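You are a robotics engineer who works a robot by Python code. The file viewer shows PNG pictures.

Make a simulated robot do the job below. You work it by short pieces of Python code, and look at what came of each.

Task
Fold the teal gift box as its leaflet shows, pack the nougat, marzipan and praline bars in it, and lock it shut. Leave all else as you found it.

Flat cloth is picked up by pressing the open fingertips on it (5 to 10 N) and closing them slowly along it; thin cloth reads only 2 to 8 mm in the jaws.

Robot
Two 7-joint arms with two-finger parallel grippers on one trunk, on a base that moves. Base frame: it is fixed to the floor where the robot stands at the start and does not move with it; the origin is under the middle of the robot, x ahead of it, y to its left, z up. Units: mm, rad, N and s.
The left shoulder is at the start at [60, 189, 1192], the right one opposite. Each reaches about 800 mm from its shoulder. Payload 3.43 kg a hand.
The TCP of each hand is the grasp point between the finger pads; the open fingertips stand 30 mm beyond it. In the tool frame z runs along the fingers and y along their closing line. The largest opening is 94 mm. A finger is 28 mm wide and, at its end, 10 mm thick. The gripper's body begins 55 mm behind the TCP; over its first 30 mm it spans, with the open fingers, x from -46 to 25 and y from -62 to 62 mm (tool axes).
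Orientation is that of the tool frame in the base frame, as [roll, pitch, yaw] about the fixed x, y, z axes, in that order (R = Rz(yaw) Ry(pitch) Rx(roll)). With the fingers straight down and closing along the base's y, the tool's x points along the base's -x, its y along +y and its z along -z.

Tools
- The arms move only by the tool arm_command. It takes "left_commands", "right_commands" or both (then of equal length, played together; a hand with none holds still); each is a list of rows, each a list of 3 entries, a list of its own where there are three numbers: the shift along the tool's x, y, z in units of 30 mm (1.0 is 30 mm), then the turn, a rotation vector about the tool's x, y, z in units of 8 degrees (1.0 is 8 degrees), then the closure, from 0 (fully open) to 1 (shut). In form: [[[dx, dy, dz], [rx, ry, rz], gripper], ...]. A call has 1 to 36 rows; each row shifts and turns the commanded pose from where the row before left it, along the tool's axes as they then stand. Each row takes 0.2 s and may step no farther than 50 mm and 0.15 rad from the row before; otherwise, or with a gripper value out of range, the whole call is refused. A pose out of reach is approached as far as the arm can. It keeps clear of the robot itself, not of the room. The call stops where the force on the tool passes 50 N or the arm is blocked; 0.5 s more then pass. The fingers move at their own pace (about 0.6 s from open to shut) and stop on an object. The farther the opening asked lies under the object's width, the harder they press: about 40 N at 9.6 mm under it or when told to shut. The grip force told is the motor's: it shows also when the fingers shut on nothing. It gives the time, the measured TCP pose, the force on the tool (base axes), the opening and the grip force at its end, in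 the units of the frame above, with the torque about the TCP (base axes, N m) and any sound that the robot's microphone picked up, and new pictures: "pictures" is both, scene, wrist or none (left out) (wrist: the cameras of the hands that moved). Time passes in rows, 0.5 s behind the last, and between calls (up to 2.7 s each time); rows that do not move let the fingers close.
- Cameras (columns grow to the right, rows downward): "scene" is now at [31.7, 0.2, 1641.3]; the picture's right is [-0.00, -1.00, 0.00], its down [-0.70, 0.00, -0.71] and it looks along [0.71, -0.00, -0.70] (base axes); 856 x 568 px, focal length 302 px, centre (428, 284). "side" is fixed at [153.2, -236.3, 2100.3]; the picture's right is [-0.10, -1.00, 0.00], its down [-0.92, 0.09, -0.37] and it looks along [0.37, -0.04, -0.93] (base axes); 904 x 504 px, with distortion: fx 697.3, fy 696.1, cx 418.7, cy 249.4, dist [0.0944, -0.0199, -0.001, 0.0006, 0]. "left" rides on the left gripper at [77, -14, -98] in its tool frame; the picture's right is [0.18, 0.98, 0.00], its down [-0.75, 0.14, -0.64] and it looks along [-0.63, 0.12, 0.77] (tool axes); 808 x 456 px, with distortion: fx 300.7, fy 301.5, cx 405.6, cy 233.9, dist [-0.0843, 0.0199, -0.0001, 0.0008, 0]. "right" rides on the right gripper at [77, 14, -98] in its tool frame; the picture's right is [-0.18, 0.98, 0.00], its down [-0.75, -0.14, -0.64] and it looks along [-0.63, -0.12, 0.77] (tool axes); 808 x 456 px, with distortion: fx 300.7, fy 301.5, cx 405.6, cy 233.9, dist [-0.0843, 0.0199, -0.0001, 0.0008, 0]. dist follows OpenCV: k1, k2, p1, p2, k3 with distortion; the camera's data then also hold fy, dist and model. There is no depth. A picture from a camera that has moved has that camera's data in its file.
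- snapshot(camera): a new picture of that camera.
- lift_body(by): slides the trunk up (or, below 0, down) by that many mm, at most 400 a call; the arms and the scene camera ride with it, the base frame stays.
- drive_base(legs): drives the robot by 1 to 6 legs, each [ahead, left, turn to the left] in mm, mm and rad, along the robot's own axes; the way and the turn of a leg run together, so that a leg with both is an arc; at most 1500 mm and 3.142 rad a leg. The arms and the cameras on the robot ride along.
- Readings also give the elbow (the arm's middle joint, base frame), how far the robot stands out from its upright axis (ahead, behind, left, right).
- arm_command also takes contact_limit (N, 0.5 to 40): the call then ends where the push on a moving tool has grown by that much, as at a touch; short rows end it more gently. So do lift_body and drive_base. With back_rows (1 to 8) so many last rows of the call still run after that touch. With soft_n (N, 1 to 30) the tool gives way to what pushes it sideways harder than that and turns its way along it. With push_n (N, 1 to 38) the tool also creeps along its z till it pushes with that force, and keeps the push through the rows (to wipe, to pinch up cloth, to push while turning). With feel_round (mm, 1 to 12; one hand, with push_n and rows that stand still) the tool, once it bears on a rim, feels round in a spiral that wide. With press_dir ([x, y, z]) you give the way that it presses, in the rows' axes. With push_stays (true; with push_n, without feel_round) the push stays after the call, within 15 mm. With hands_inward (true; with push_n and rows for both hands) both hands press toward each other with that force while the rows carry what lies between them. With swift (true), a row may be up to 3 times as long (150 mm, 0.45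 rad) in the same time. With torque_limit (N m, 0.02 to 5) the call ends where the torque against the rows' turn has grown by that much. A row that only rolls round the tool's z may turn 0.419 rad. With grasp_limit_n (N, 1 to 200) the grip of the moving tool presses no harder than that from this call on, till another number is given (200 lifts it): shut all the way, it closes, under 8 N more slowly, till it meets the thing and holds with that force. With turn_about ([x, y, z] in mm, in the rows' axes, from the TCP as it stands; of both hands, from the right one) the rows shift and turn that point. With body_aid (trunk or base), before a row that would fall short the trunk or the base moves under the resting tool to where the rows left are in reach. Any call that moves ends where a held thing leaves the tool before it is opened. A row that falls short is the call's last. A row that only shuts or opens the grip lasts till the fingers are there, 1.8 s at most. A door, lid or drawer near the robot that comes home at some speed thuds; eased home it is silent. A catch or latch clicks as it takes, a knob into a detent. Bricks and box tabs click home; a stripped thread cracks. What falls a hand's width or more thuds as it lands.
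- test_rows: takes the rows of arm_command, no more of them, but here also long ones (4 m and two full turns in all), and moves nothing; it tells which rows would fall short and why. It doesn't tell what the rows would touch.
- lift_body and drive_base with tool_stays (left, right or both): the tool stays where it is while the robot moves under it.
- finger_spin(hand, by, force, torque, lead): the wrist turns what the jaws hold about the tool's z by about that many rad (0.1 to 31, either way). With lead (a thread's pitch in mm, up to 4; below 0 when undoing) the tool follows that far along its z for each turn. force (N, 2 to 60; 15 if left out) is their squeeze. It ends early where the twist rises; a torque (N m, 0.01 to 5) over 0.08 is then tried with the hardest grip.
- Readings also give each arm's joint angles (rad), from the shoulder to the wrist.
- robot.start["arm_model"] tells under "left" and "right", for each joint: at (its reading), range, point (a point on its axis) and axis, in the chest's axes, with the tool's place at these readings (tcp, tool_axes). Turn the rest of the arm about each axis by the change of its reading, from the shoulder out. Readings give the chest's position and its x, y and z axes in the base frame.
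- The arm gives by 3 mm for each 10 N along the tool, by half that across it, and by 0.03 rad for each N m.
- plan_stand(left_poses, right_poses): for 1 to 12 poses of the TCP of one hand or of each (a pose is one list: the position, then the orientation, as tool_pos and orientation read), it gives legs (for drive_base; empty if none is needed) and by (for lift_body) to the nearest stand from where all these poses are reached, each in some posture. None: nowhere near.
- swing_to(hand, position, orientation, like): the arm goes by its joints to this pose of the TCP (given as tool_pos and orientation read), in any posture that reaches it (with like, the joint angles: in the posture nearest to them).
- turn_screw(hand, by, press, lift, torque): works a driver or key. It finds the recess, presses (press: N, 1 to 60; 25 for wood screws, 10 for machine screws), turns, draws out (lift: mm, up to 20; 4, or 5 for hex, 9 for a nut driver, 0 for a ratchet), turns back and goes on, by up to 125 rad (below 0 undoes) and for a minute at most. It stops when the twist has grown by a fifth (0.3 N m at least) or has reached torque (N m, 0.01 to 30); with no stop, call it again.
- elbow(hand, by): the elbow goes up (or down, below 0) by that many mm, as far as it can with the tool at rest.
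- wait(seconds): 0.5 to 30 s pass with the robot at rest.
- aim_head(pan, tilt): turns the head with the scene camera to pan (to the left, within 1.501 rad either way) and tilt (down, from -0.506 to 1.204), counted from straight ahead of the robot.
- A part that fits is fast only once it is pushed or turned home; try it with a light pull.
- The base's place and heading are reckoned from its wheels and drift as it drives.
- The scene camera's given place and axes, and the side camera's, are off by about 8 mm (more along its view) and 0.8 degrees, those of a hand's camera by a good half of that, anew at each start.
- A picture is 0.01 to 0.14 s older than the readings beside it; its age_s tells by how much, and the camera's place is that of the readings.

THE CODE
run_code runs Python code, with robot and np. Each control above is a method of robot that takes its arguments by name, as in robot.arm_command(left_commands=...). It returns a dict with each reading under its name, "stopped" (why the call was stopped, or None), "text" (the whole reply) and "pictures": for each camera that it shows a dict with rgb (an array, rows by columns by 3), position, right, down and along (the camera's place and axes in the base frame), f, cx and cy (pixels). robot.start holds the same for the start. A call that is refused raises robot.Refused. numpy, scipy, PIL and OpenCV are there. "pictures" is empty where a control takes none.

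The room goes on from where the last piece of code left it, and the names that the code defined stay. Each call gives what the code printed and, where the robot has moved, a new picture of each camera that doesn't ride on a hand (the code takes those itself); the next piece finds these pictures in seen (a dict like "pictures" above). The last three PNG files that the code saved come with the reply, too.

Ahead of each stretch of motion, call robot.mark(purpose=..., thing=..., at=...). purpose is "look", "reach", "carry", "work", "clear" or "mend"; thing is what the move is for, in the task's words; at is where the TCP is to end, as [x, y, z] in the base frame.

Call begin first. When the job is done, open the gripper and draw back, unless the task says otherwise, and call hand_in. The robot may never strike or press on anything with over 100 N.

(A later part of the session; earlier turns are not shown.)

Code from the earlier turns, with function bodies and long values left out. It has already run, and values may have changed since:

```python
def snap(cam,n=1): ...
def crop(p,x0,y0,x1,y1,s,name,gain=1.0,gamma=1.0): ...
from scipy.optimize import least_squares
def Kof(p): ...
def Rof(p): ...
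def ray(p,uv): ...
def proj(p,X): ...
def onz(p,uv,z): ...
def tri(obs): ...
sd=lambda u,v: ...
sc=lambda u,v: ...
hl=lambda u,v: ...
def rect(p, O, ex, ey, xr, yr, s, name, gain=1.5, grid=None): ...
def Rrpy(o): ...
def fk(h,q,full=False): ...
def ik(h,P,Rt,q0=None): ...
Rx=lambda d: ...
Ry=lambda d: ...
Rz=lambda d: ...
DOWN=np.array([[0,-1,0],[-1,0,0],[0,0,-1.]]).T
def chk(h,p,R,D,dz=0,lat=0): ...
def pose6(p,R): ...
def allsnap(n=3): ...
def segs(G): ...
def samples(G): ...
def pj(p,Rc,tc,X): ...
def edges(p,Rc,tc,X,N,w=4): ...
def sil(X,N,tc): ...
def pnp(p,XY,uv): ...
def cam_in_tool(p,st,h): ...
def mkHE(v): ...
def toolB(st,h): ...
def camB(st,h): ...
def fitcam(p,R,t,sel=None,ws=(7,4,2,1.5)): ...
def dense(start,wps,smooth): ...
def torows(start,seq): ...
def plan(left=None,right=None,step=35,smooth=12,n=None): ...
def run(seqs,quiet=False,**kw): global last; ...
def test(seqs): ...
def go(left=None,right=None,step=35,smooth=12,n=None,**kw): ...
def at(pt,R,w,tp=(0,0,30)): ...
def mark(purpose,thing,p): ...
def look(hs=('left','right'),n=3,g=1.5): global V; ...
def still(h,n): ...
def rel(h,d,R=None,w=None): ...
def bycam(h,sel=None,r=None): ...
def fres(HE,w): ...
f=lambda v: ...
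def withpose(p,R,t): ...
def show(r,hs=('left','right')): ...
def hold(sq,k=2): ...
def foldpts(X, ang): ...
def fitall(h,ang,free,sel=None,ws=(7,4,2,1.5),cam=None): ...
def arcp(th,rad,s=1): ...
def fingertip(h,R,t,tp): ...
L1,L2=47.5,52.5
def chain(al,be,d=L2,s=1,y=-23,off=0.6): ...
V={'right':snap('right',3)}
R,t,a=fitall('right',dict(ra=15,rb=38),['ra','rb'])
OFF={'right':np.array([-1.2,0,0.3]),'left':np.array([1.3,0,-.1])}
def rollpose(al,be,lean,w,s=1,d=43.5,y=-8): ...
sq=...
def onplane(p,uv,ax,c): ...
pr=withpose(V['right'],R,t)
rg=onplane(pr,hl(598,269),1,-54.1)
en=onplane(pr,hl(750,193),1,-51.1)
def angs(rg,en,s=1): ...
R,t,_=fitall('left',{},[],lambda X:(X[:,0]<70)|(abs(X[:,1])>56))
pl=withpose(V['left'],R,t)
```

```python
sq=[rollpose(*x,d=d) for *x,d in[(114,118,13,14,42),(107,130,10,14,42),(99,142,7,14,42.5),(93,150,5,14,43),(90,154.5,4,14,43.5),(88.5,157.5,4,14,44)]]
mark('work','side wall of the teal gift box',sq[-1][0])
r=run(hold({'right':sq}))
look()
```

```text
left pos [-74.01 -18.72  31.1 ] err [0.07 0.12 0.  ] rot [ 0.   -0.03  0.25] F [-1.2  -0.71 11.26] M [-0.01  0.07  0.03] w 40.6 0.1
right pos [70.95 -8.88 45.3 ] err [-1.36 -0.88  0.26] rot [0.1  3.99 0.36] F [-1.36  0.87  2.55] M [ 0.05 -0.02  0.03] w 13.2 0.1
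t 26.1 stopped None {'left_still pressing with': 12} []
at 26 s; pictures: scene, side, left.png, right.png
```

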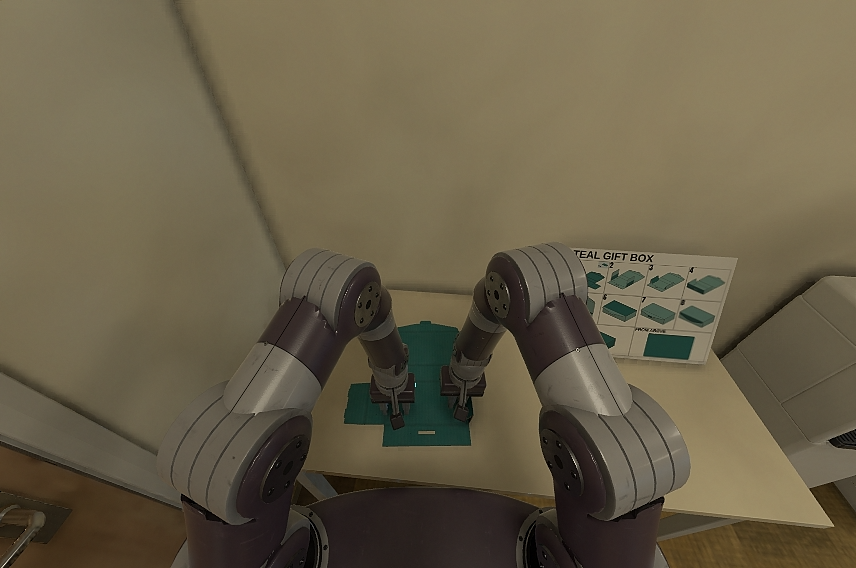

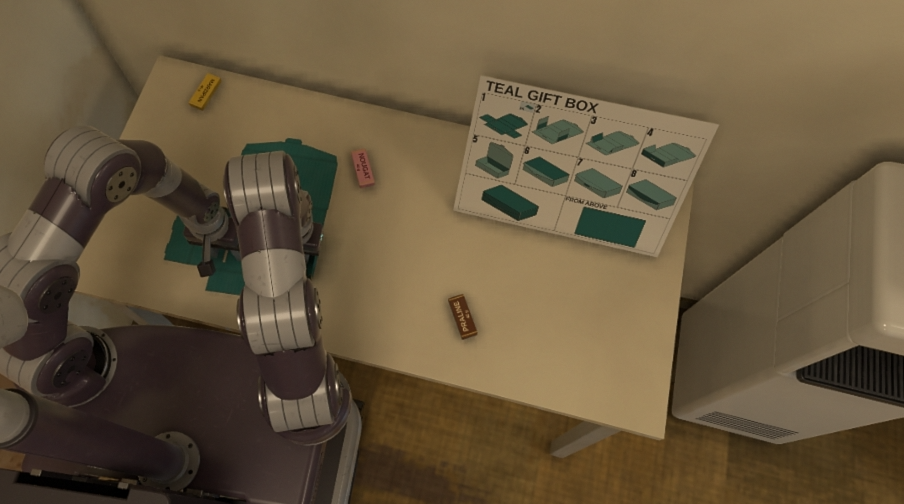

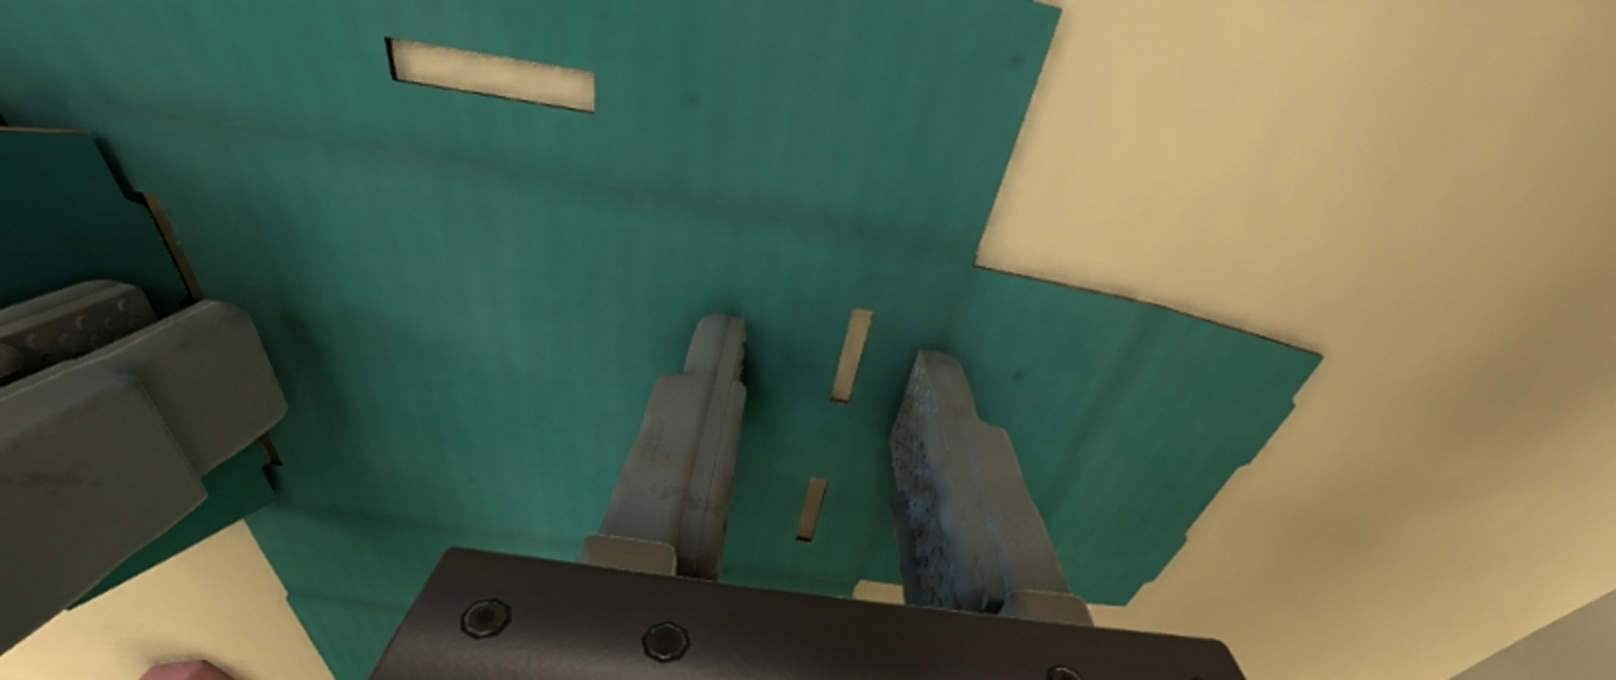

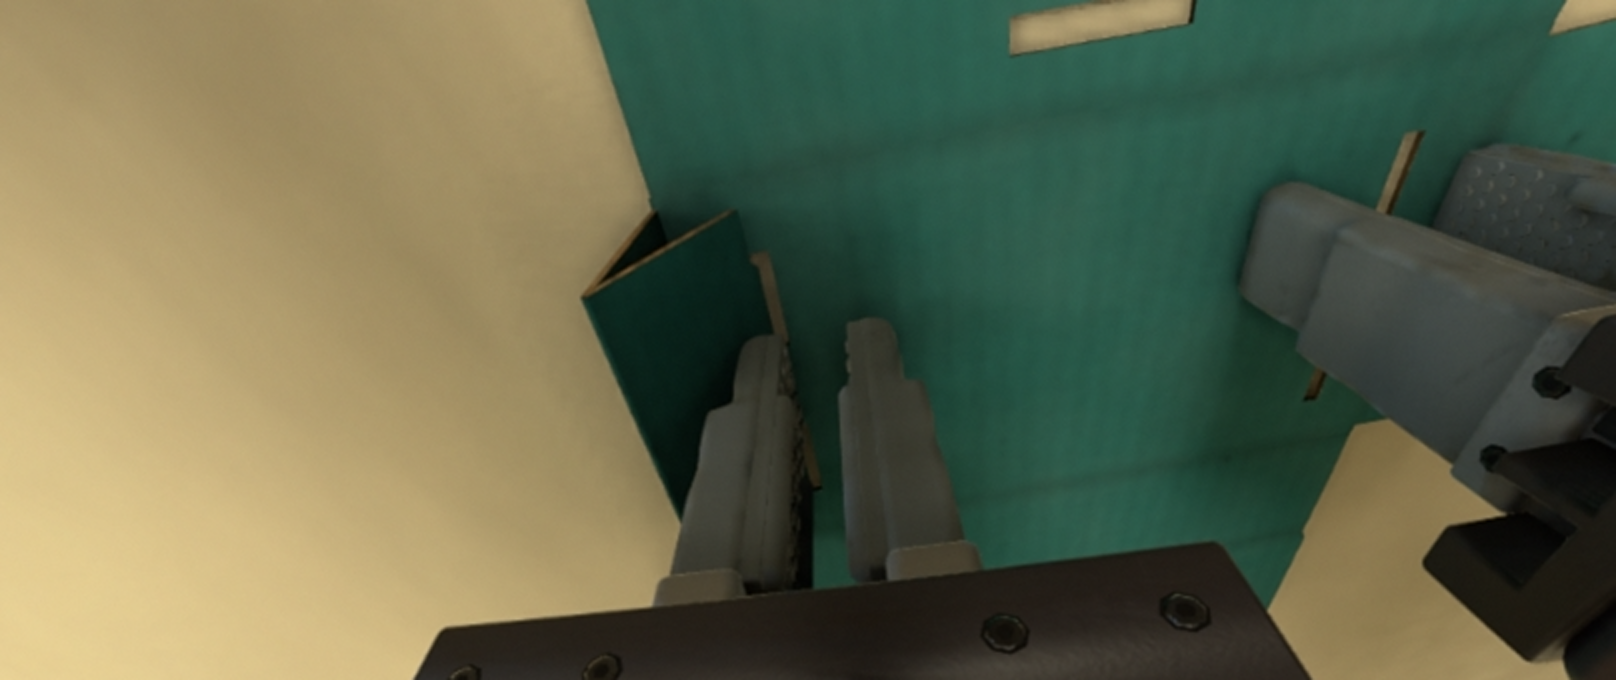

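```python
print(r['text'][-700:])
flat=lambda X:(X[:,0]<70)|(abs(X[:,1])>56)
R,t,_=fitall('right',{},[],flat);pr=withpose(V['right'],R,t)
rg=onplane(pr,hl(586,296),1,-54.1);en=onplane(pr,hl(734,210),1,-51.1);angs(rg,en);print(fingertip('right',R,t,(0,-14.1,28)))
R,t,_=fitall('left',{},[],flat);pl=withpose(V['left'],R,t)
print(tri([(pl,hl(92,132)),(pr,hl(734,210))]))
crop(V['left'],0,50,160,260,5,'l.png',2.5);crop(V['right'],280,90,420,200,7,'r.png',2.5)
```

```text
273.8]
right_tool_pos: [681.5, -64.1, 824.9]
right_orientation: [3.072, 0.002, 2.91]
right_force: [1.3, 0.9, 1.2]
right_mean force: [1.17, 1.12, 2.55]
right_wrist_torque: [-0.03, -0.04, 0.03]
right_gripper_width: 13.2
right_grasp_force: 0.1
right_joint angles: [-0.311, 0.476, 0.499, 1.937, 0.318, 0.216, -0.019]
right_elbow: [583.1, -85.6, 1284.9]
right joints allow a turn about the tool's z of: [3.142, -3.142]
trunk travel left (down, up): [-657.0, 333.0]
robot x, y, heading: [345.6, 102.6, -0.253]
stands out: [411.0, 250.0, 274.0, 271.0]
chest position: [348.0, 100.4, 1085.0]
chest axes: [[0.9684, -0.2496, -0.0007], [0.2496, 0.9684, -0.0001], [0.0007, 0.0, 1.0]]
head pan, tilt: [0.0, 0.773]
right 47 0.29 {} tcp by cam [72.76 -9.67 45.3 ] origin [-1.9   0.45  0.07] [-0.03  0.06  0.25]
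[107.38 -54.1   46.96] [ 83.69 -51.1    3.84] alpha 83.38263629966943 beta 157.83793830586623 46.670989461170315 49.19307186458421
[84.91 -9.58 16.4 ]
left 109 0.26 {} tcp by cam [-75.44 -17.85  31.26] origin [ 1.37 -0.51 -0.09] [0.25 0.   0.17]
(array([ 83.85, -50.74,   2.45]), [0.0, 0.0])
at 26 s; pictures: l.png, r.png
```

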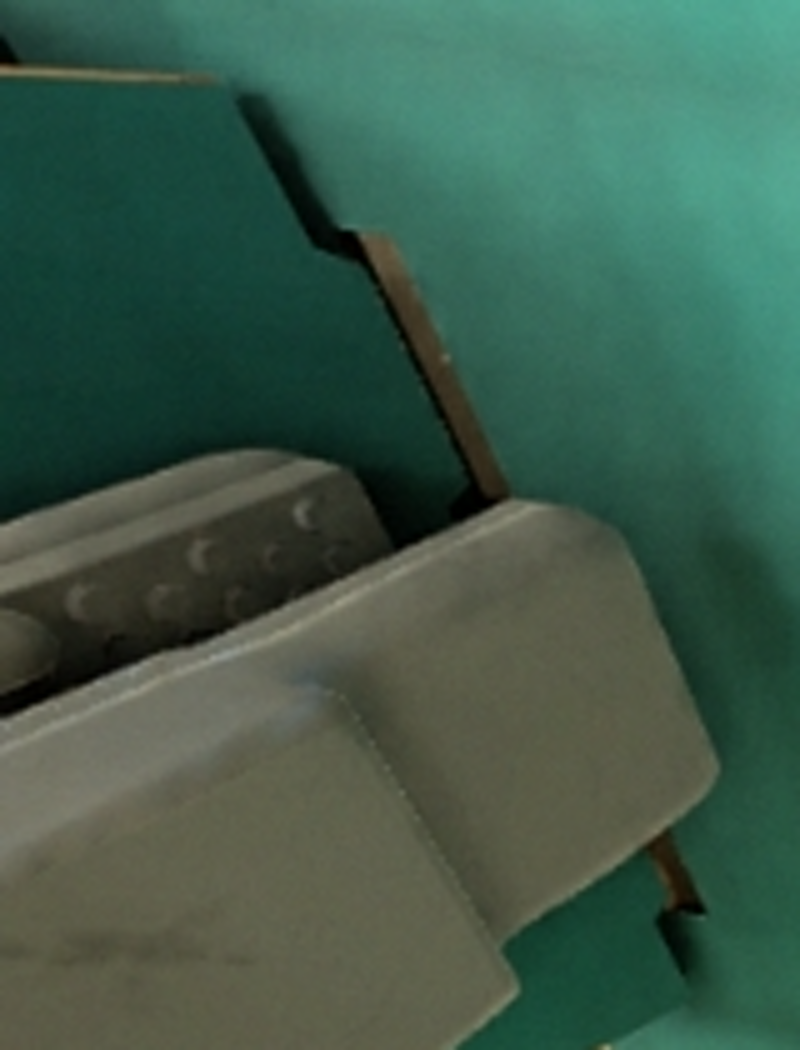

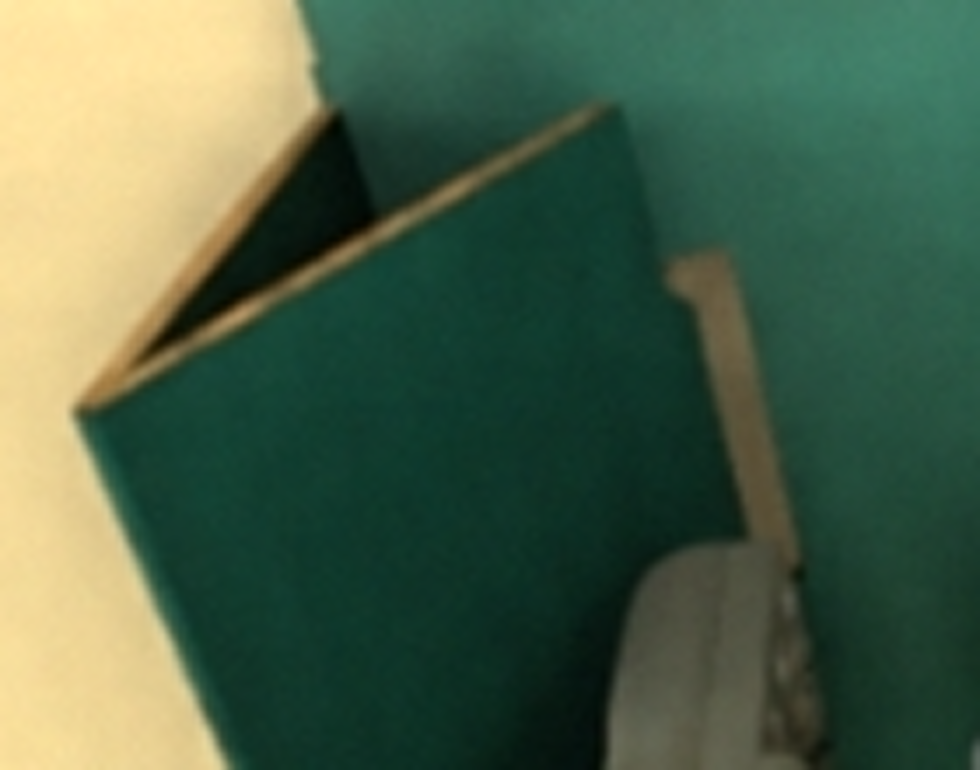

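```python
print(r['text'][:300])
tg=at((58,-14,14),DOWN,14)
mark('clear','side wall of the teal gift box',tg[0])
r=run({'right':[rel('right',(-2,0,-.5)),rel('right',(-5,0,-.5),Ry(3)@DOWN),rel('right',(-9,-2,-.5),Ry(1.5)@DOWN),tg]})
look()
crop(V['left'],0,50,160,260,4,'l.png',2.5)
```

```text
time: 26.1
left_tool_pos: [706.1, 79.1, 810.7]
left_orientation: [-3.141, 0.0, 2.908]
left_force: [-0.6, 0.8, 10.7]
left_mean force: [-0.41, 1.33, 11.26]
left_still pressing with: 12
left_wrist_torque: [0.07, -0.01, 0.03]
left_gripper_width: 40.6
left_grasp_force: 0.1
left_joint angles: [-0.387, 0.4
left pos [-74.01 -18.72  31.1 ] err [0.07 0.12 0.  ] rot [ 0.   -0.03  0.25] F [-1.1 -1.4 11.4] M [0.01 0.12 0.03] w 40.6 0.3
right pos [ 57.39 -12.79  43.9 ] err [-0.61  1.21 -0.1 ] rot [0.29 0.03 0.36] F [-0.21  0.87  0.1 ] M [ 0.03 -0.02  0.  ] w 13.6 0.0
t 27.5 stopped None {'left_still pressing with': 12} []
at 27 s; pictures: scene, side, left.png, right.png, l.png
```

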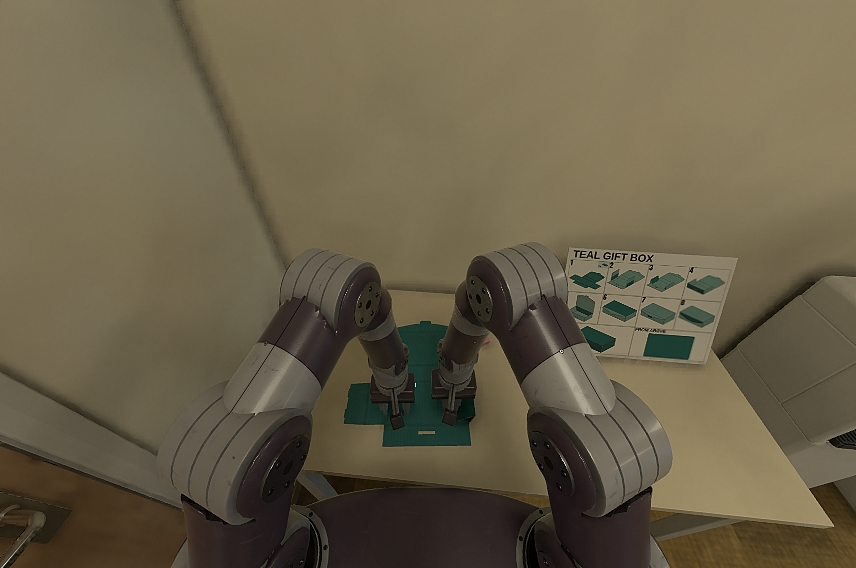

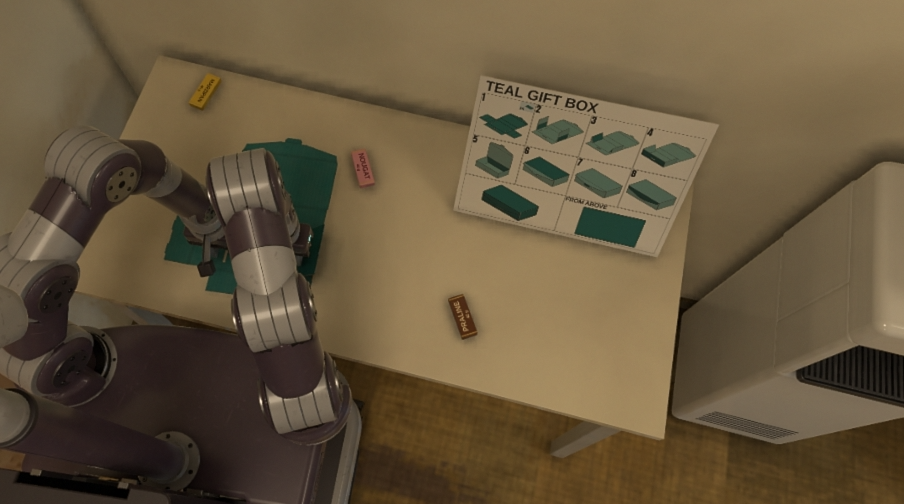

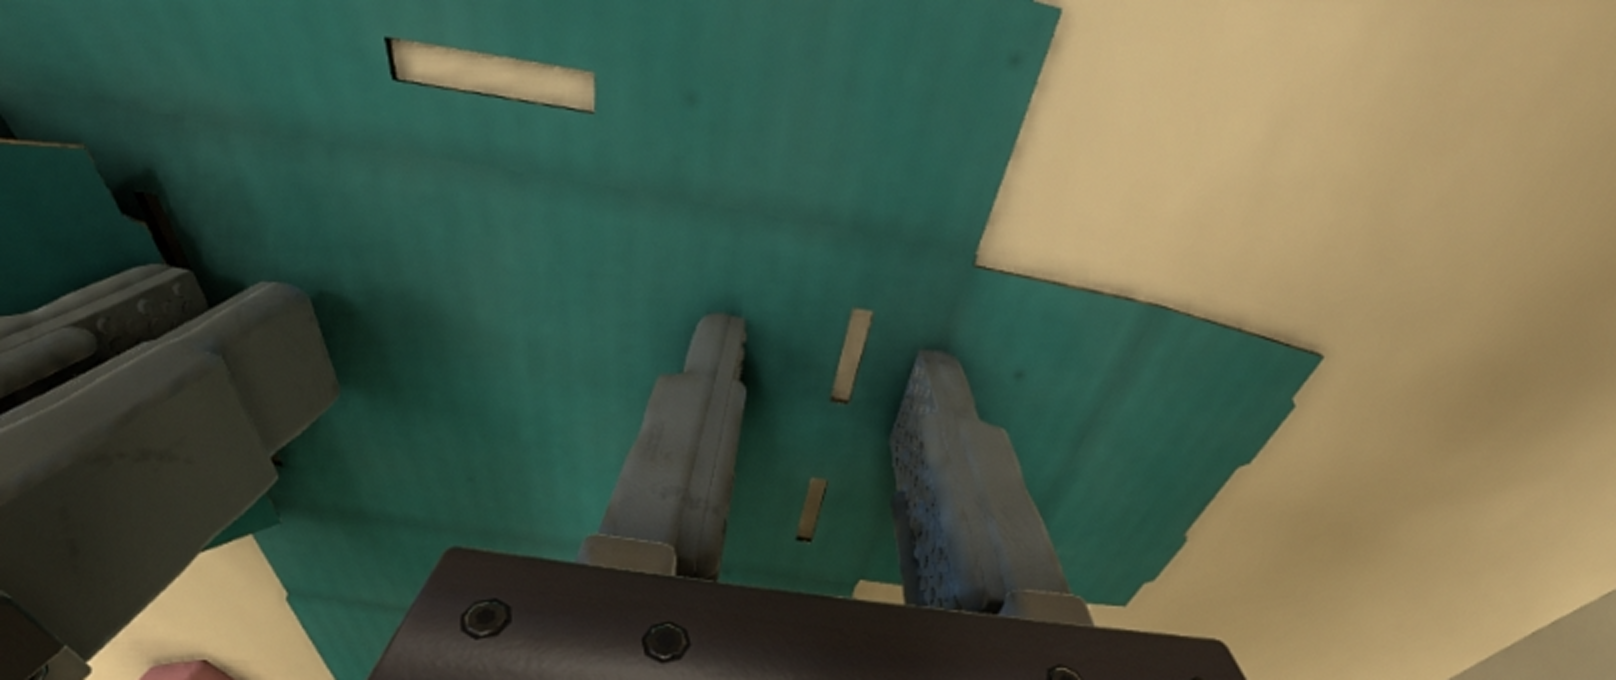

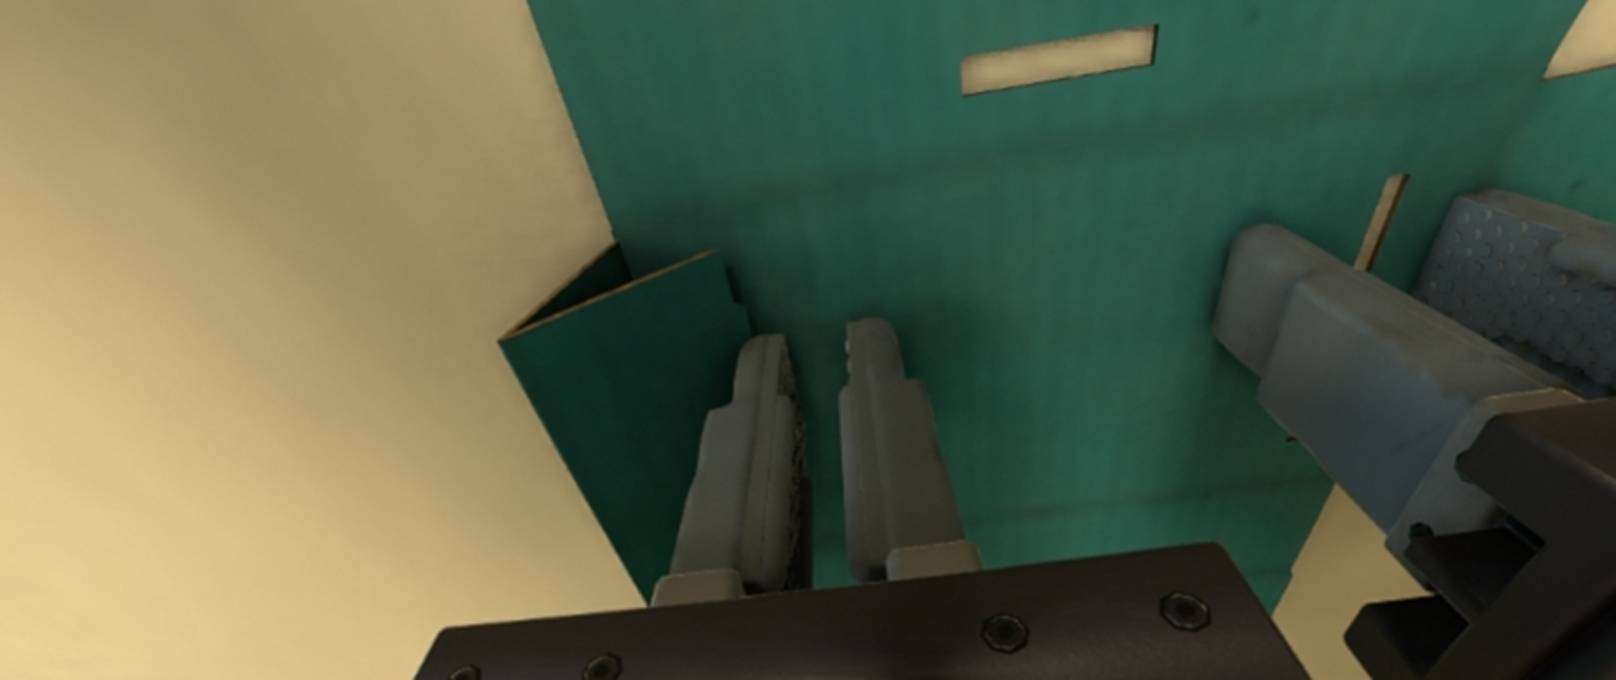

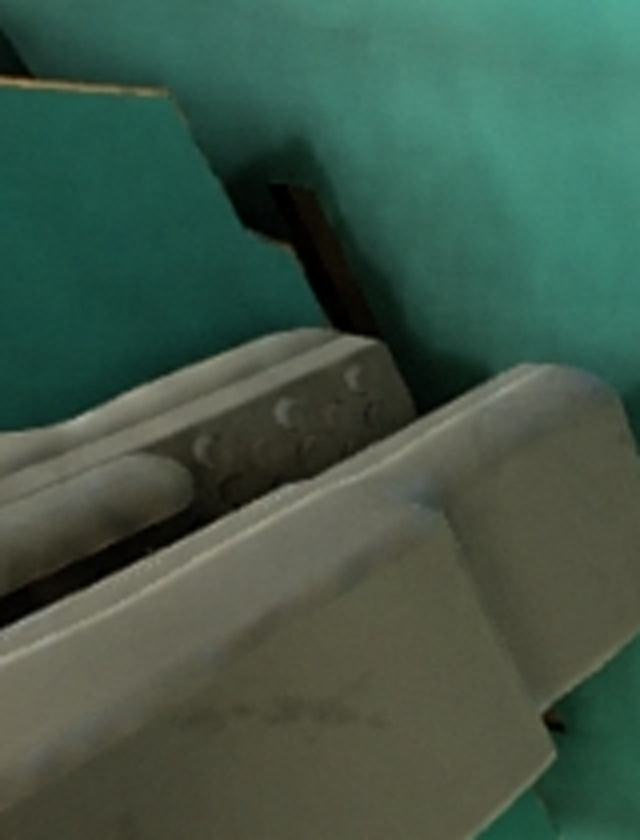

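```python
R,t,_=fitall('right',{},[],flat);pr=withpose(V['right'],R,t)
rg=onplane(pr,hl(503,340),1,-54.1);en=onplane(pr,hl(716,251),1,-51.1);angs(rg,en);print(fingertip('right',R,t,(0,-14.1,28)))
R,t,_=fitall('left',{},[],flat);pl=withpose(V['left'],R,t)
print(tri([(pl,hl(84,147)),(pr,hl(716,251))]))
```

```text
right 50 0.35 {} tcp by cam [ 58.29 -14.97  43.24] origin [-1.07  1.82  0.77] [-0.1   0.13  0.28]
[112.16 -54.1   46.08] [ 76.43 -51.1   12.51] alpha 77.40535059417721 beta 145.80791637318 46.59925802584343 49.02707194978238
[ 72.44 -14.76  15.26]
left 107 0.26 {} tcp by cam [-75.42 -17.84  31.24] origin [ 1.36 -0.5  -0.04] [ 0.27 -0.01  0.18]
(array([ 76.58, -50.93,  11.86]), [0.0, 0.0])
at 27 s; pictures: none, as the robot has not moved
```

```python
tg=at((100,-6,76),DOWN,50)
mark('mend','side wall of the teal gift box',tg[0])
r=go(right=[at((54,-12,30),DOWN,14),at((57,-10,55),DOWN,14),at((70,-8,76),DOWN,20),tg],step=20,smooth=5)
look()
```

```text
left pos [-74.01 -18.72  31.1 ] err [0.07 0.12 0.  ] rot [ 0.   -0.03  0.25] F [-2.02 -0.59 11.6 ] M [-0.02  0.09  0.04] w 40.6 0.0
right pos [100.39  -5.55 103.7 ] err [ 0.39  0.45 -2.3 ] rot [ 0.06 -0.09  0.25] F [ 1.09  0.16 -0.6 ] M [-0.    0.02  0.02] w 50.2 0.0
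t 29.0 stopped None {'left_still pressing with': 12} []
at 29 s; pictures: scene, side, left.png, right.png
```

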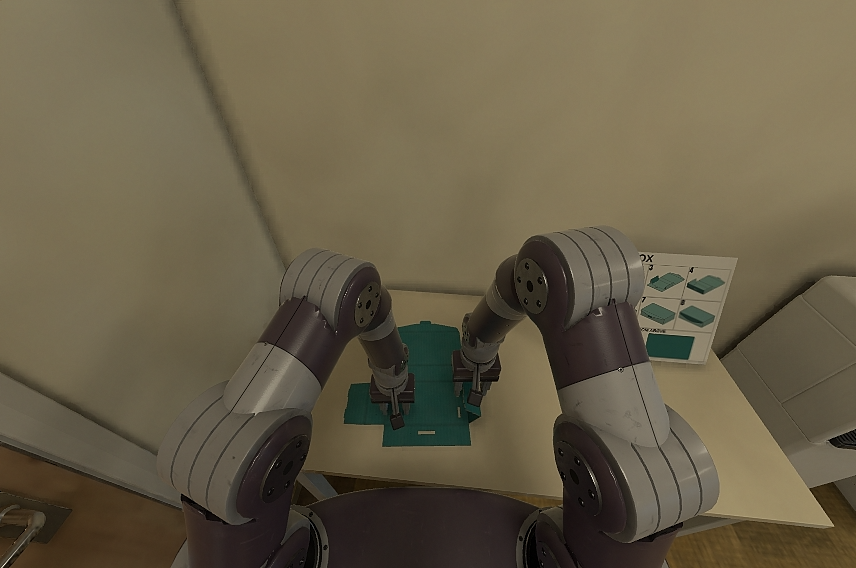

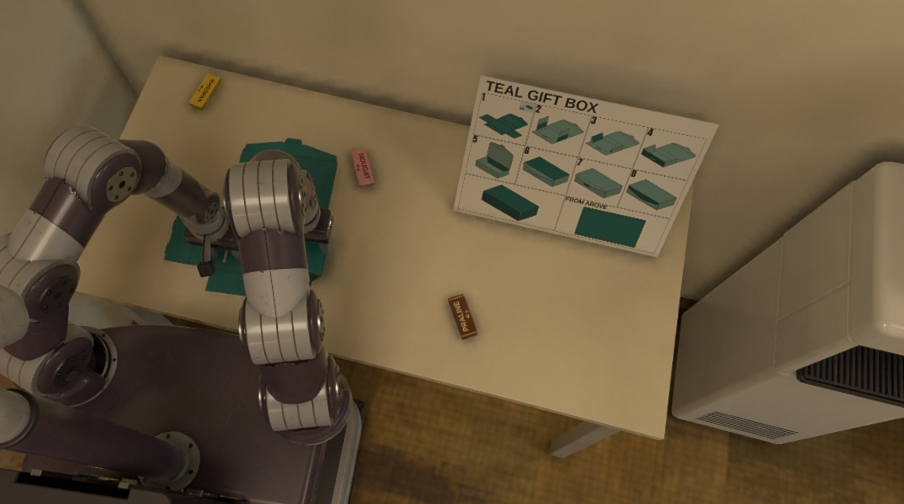

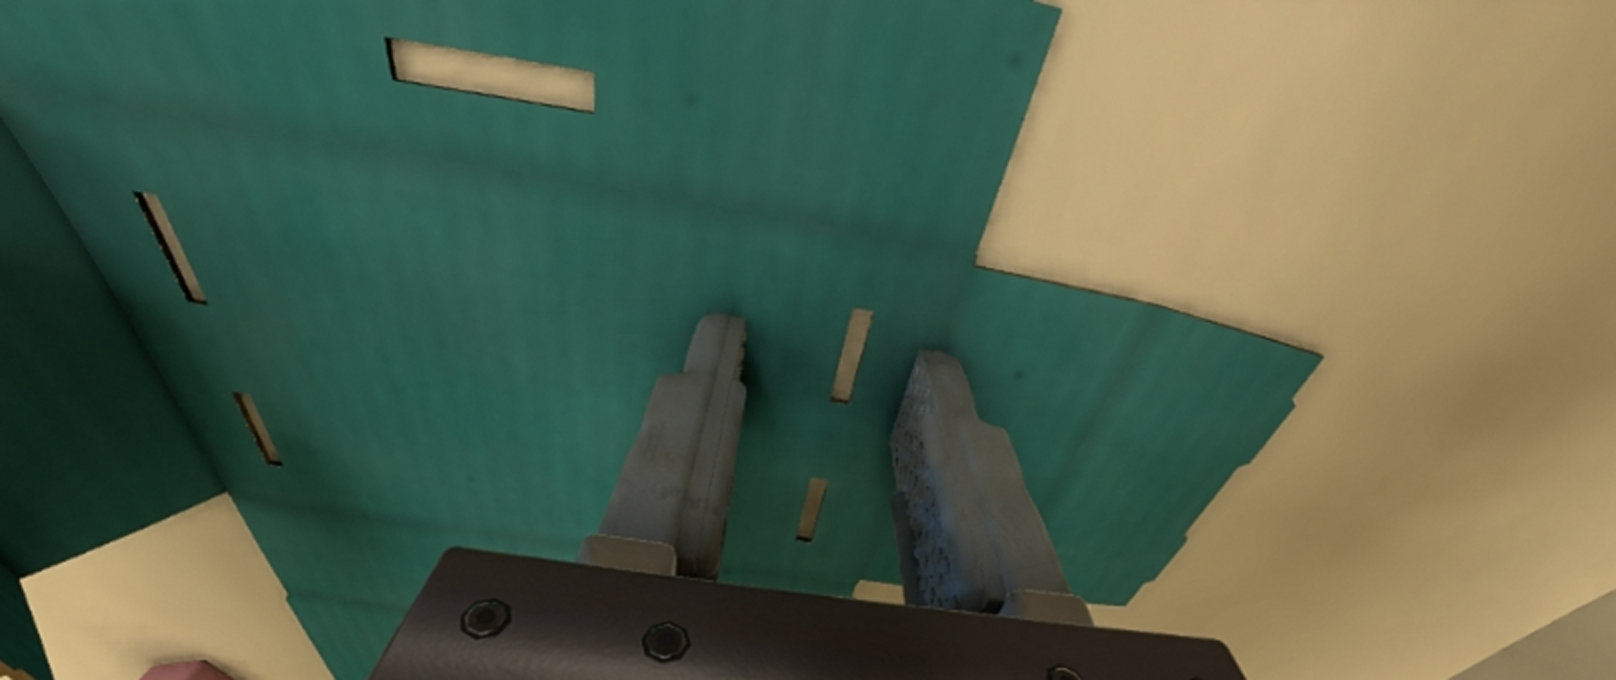

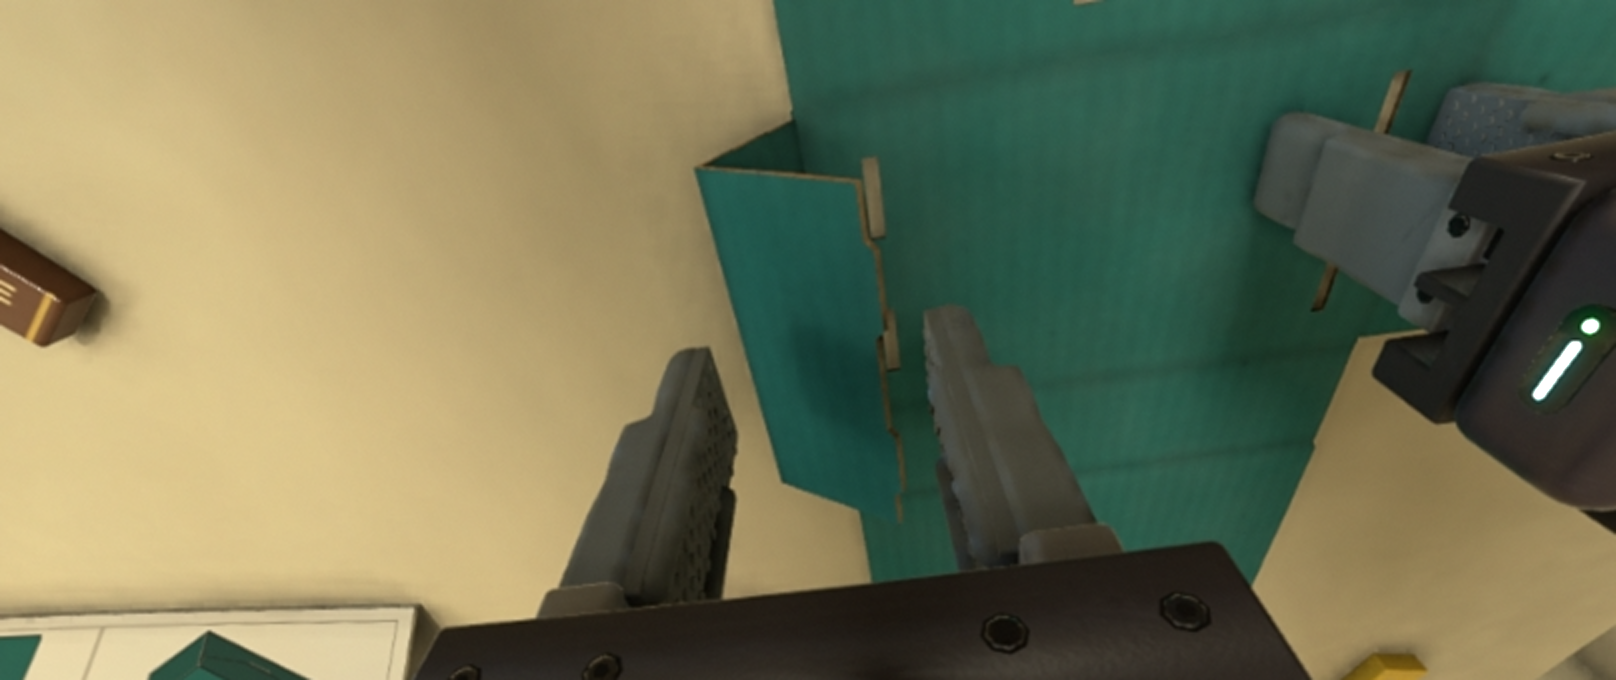

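```python
R,t,_=fitall('right',{},[],flat);pr=withpose(V['right'],R,t)
def fitang(p,XY,uv,a0):
    X=np.c_[np.array(XY,float),np.full(len(XY),.6)];ks=list(a0)
    s=least_squares(lambda v:(proj(p,foldpts(X,dict(zip(ks,v))))-np.array([hl(*u) for u in uv])).ravel(),[a0[k] for k in ks])
    a=dict(zip(ks,s.x));print({k:round(float(v),1) for k,v in a.items()},'res',s.fun);print(foldpts(X,a));return a
a=fitang(pr,[(149.5,-54.1),(199.4,-51.1),(149.5,54.1),(199.4,51.1)],[(699,168),(859,181),(783,482),(900,523)],dict(ra=60,rb=90))
print(fingertip('right',R,t,(0,25,30)))
```

```text
right 56 0.15 {} tcp by cam [100.71  -6.12 105.46] origin [-0.82  0.78 -1.26] [ 0.02  0.28 -0.09]
{'ra': 60.6, 'rb': 81.0} res [-0.26 -1.53 -0.55 -0.49  1.03 -0.85  0.32 -0.11]
[[125.35 -54.1   41.96]
 [ 86.27 -51.1   72.99]
 [125.35  54.1   41.96]
 [ 86.27  51.1   72.99]]
[75.91 -6.25 75.29]
at 29 s; pictures: none, as the robot has not moved
```

```python
def pinch(x,z,w,s=1,y=-4):
    return at(np.array([s*x,y,z])+OFF['right' if s>0 else 'left'],DOWN,w,(0,s*w/2,30))
sq=[pinch(*v) for v in[(82,80,50),(98,79,50),(97,70,50),(88,59.6,46),(80,46.6,42),(75.5,33.5,36),(77.8,22.2,28),(80.5,16,22)]]
mark('work','side wall of the teal gift box',sq[-1][0])
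r=run(hold({'right':sq}))
look()
```

```text
left pos [-74.26 -18.57  31.9 ] err [-0.17  0.27  0.8 ] rot [ 0.   -0.03  0.13] F [ 1.59 -1.49 11.79] M [-0.04  0.05 -0.01] w 40.6 0.3
right pos [89.56 -3.75 51.8 ] err [-0.74  0.25  5.5 ] rot [ 0.17 -0.43  0.25] F [ 0.59  0.36 17.43] M [-0.09 -0.2  -0.02] w 22.2 1.0
t 31.3 stopped None {'left_still pressing with': 12} []
at 31 s; pictures: scene, side, left.png, right.png
```

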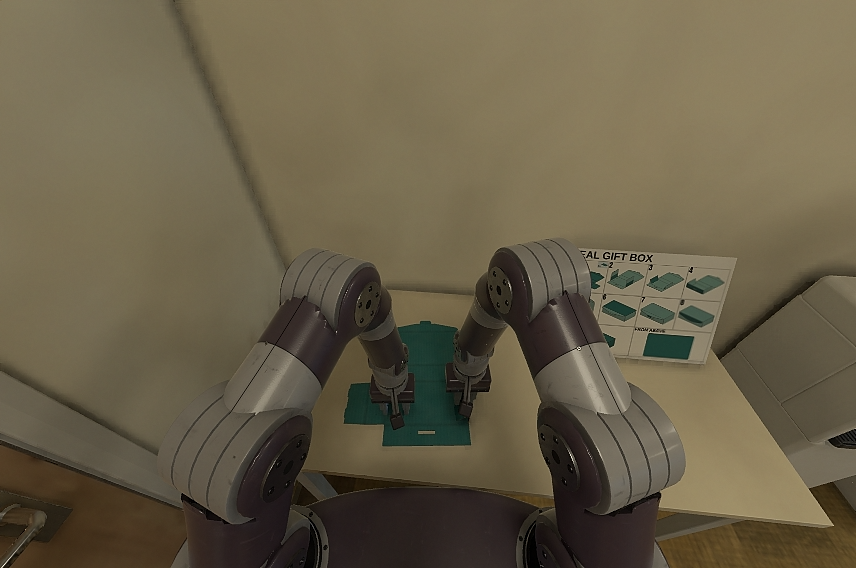

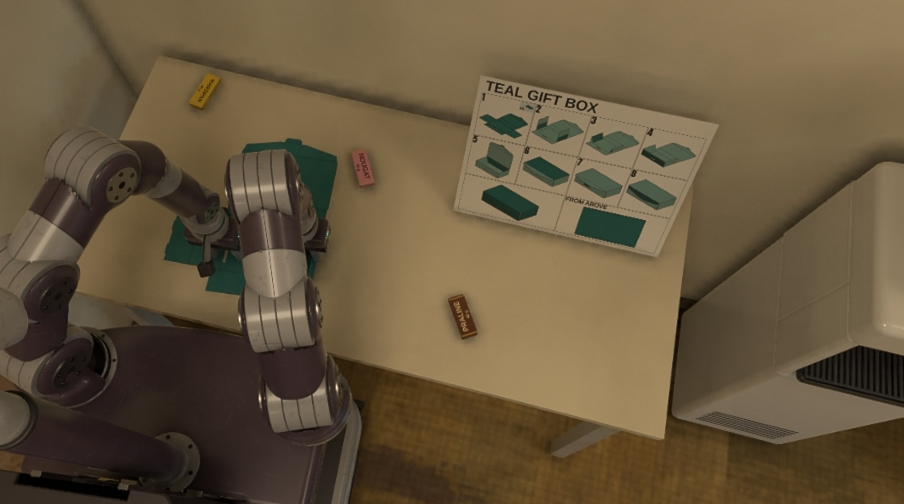

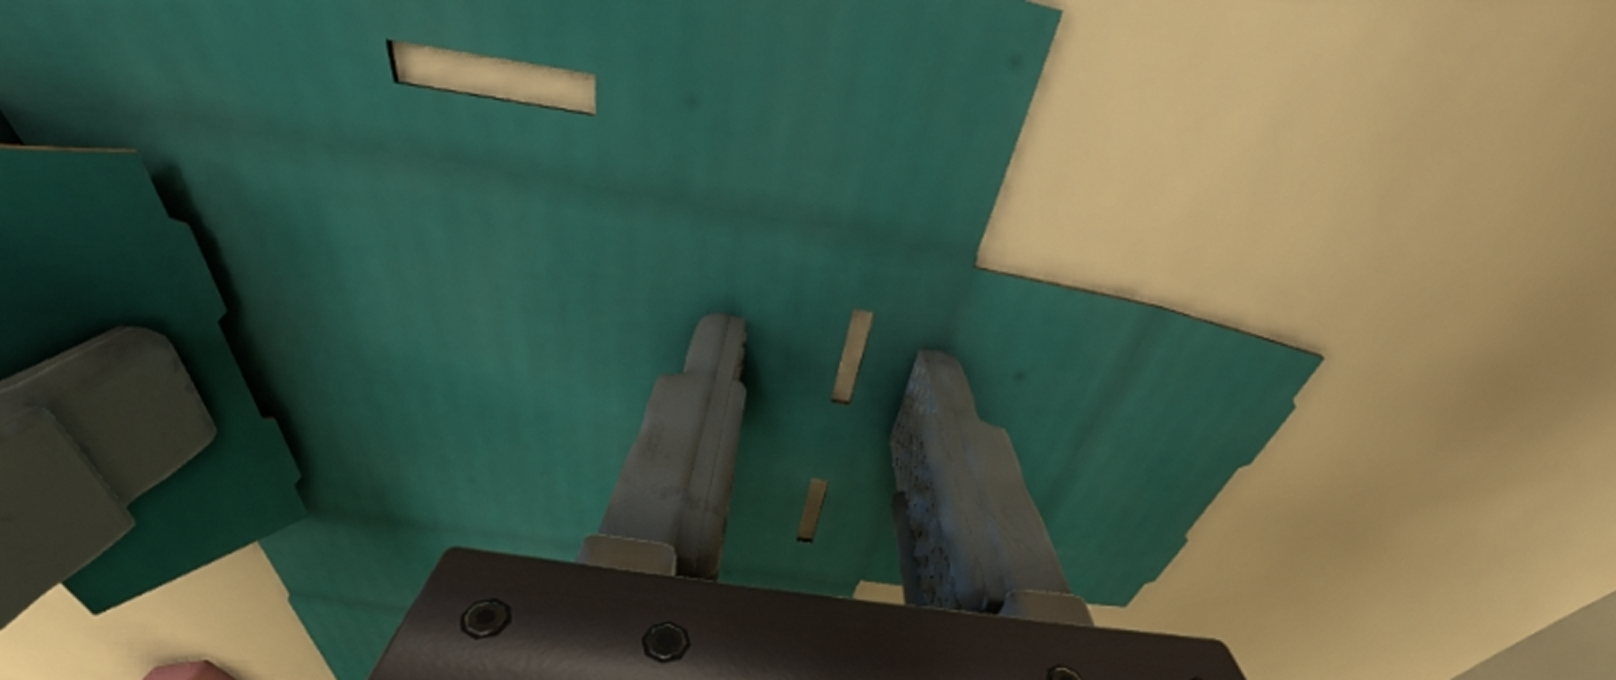

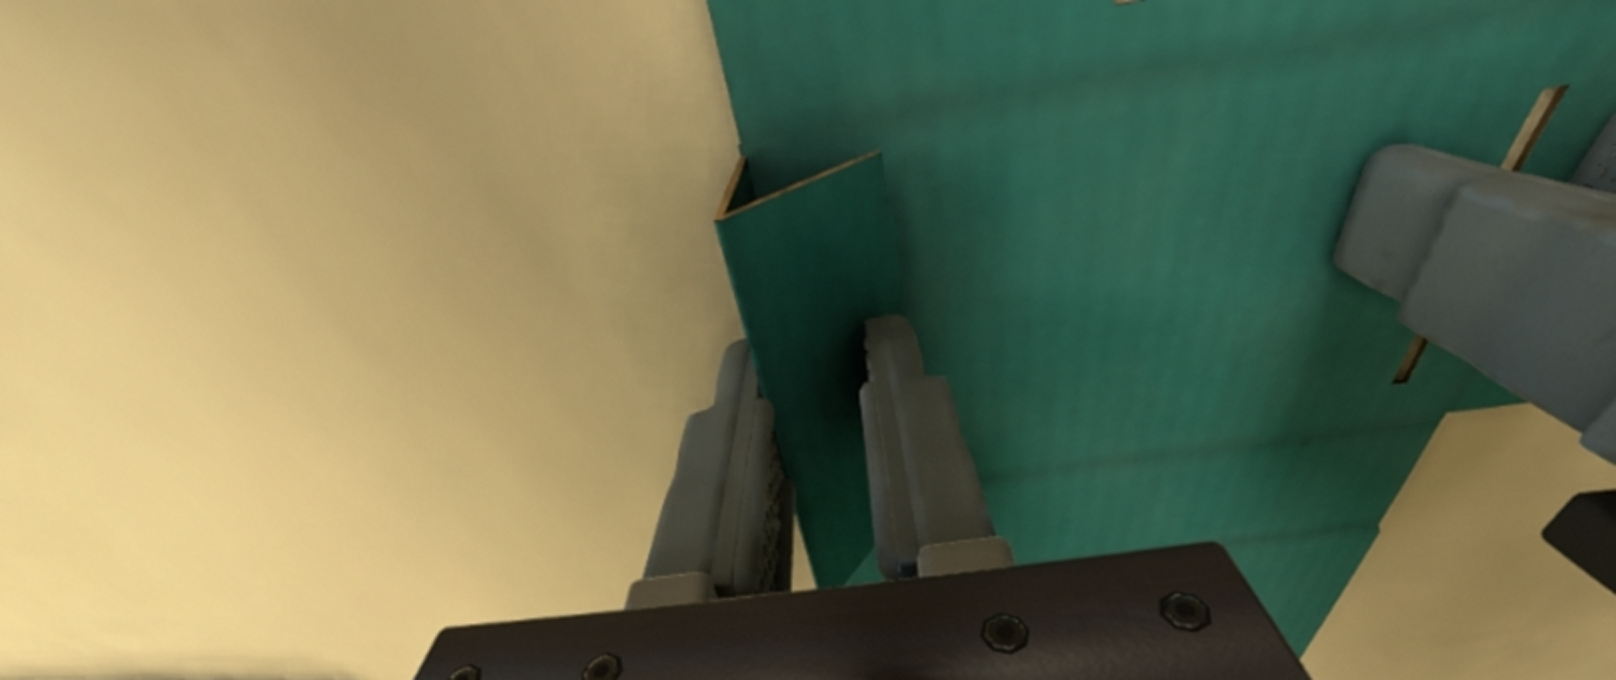

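```python
R,t,_=fitall('right',{},[],flat);pr=withpose(V['right'],R,t)
a=fitang(pr,[(149.5,-54.1),(199.4,-51.1)],[(720,218),(879,152)],dict(ra=90,rb=145))
print(fingertip('right',R,t,(0,11.1,30)),fingertip('right',R,t,(0,-11.1,3)))
r=run(hold({'right':[pinch(83.5,22.5,18.5)]}))
look()
R,t,_=fitall('right',{},[],flat);pr=withpose(V['right'],R,t);w=r['right_gripper_width']
print(fingertip('right',R,t,(0,w/2,30)),fingertip('right',R,t,(0,-w/2,3)))
```

```text
right 40 0.11 {} tcp by cam [91.45 -2.83 50.56] origin [-1.59 -0.6   0.72] [ 0.24 -0.33 -0.07]
{'ra': 91.1, 'rb': 142.1} res [-0.55 -1.48 -0.03 -1.86]
[[101.13 -54.1   48.09]
 [ 71.22 -51.1    8.15]]
[80.41 -2.92 20.54] [102.56  -2.77  47.58]
left pos [-74.3  -18.38  31.9 ] err [-0.22  0.46  0.8 ] rot [-0.11 -0.03  0.13] F [ 1.35 -2.83 11.37] M [-0.07  0.04  0.01] w 40.6 0.2
right pos [91.07 -4.   53.1 ] err [-0.48 -0.    0.3 ] rot [0.11 0.02 0.13] F [ 0.41 -0.31 -0.11] M [-0.01 -0.05  0.01] w 18.7 1.0
t 32.2 stopped None {'left_still pressing with': 12} []
right 44 0.43 {} tcp by cam [91.34  9.17 45.36] origin [ 0.67 -7.55  5.14] [ 2.27 -1.44 -2.42]
[81.24  7.63 15.64] [100.6    9.46  42.11]
at 32 s; pictures: scene, side, left.png, right.png
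```

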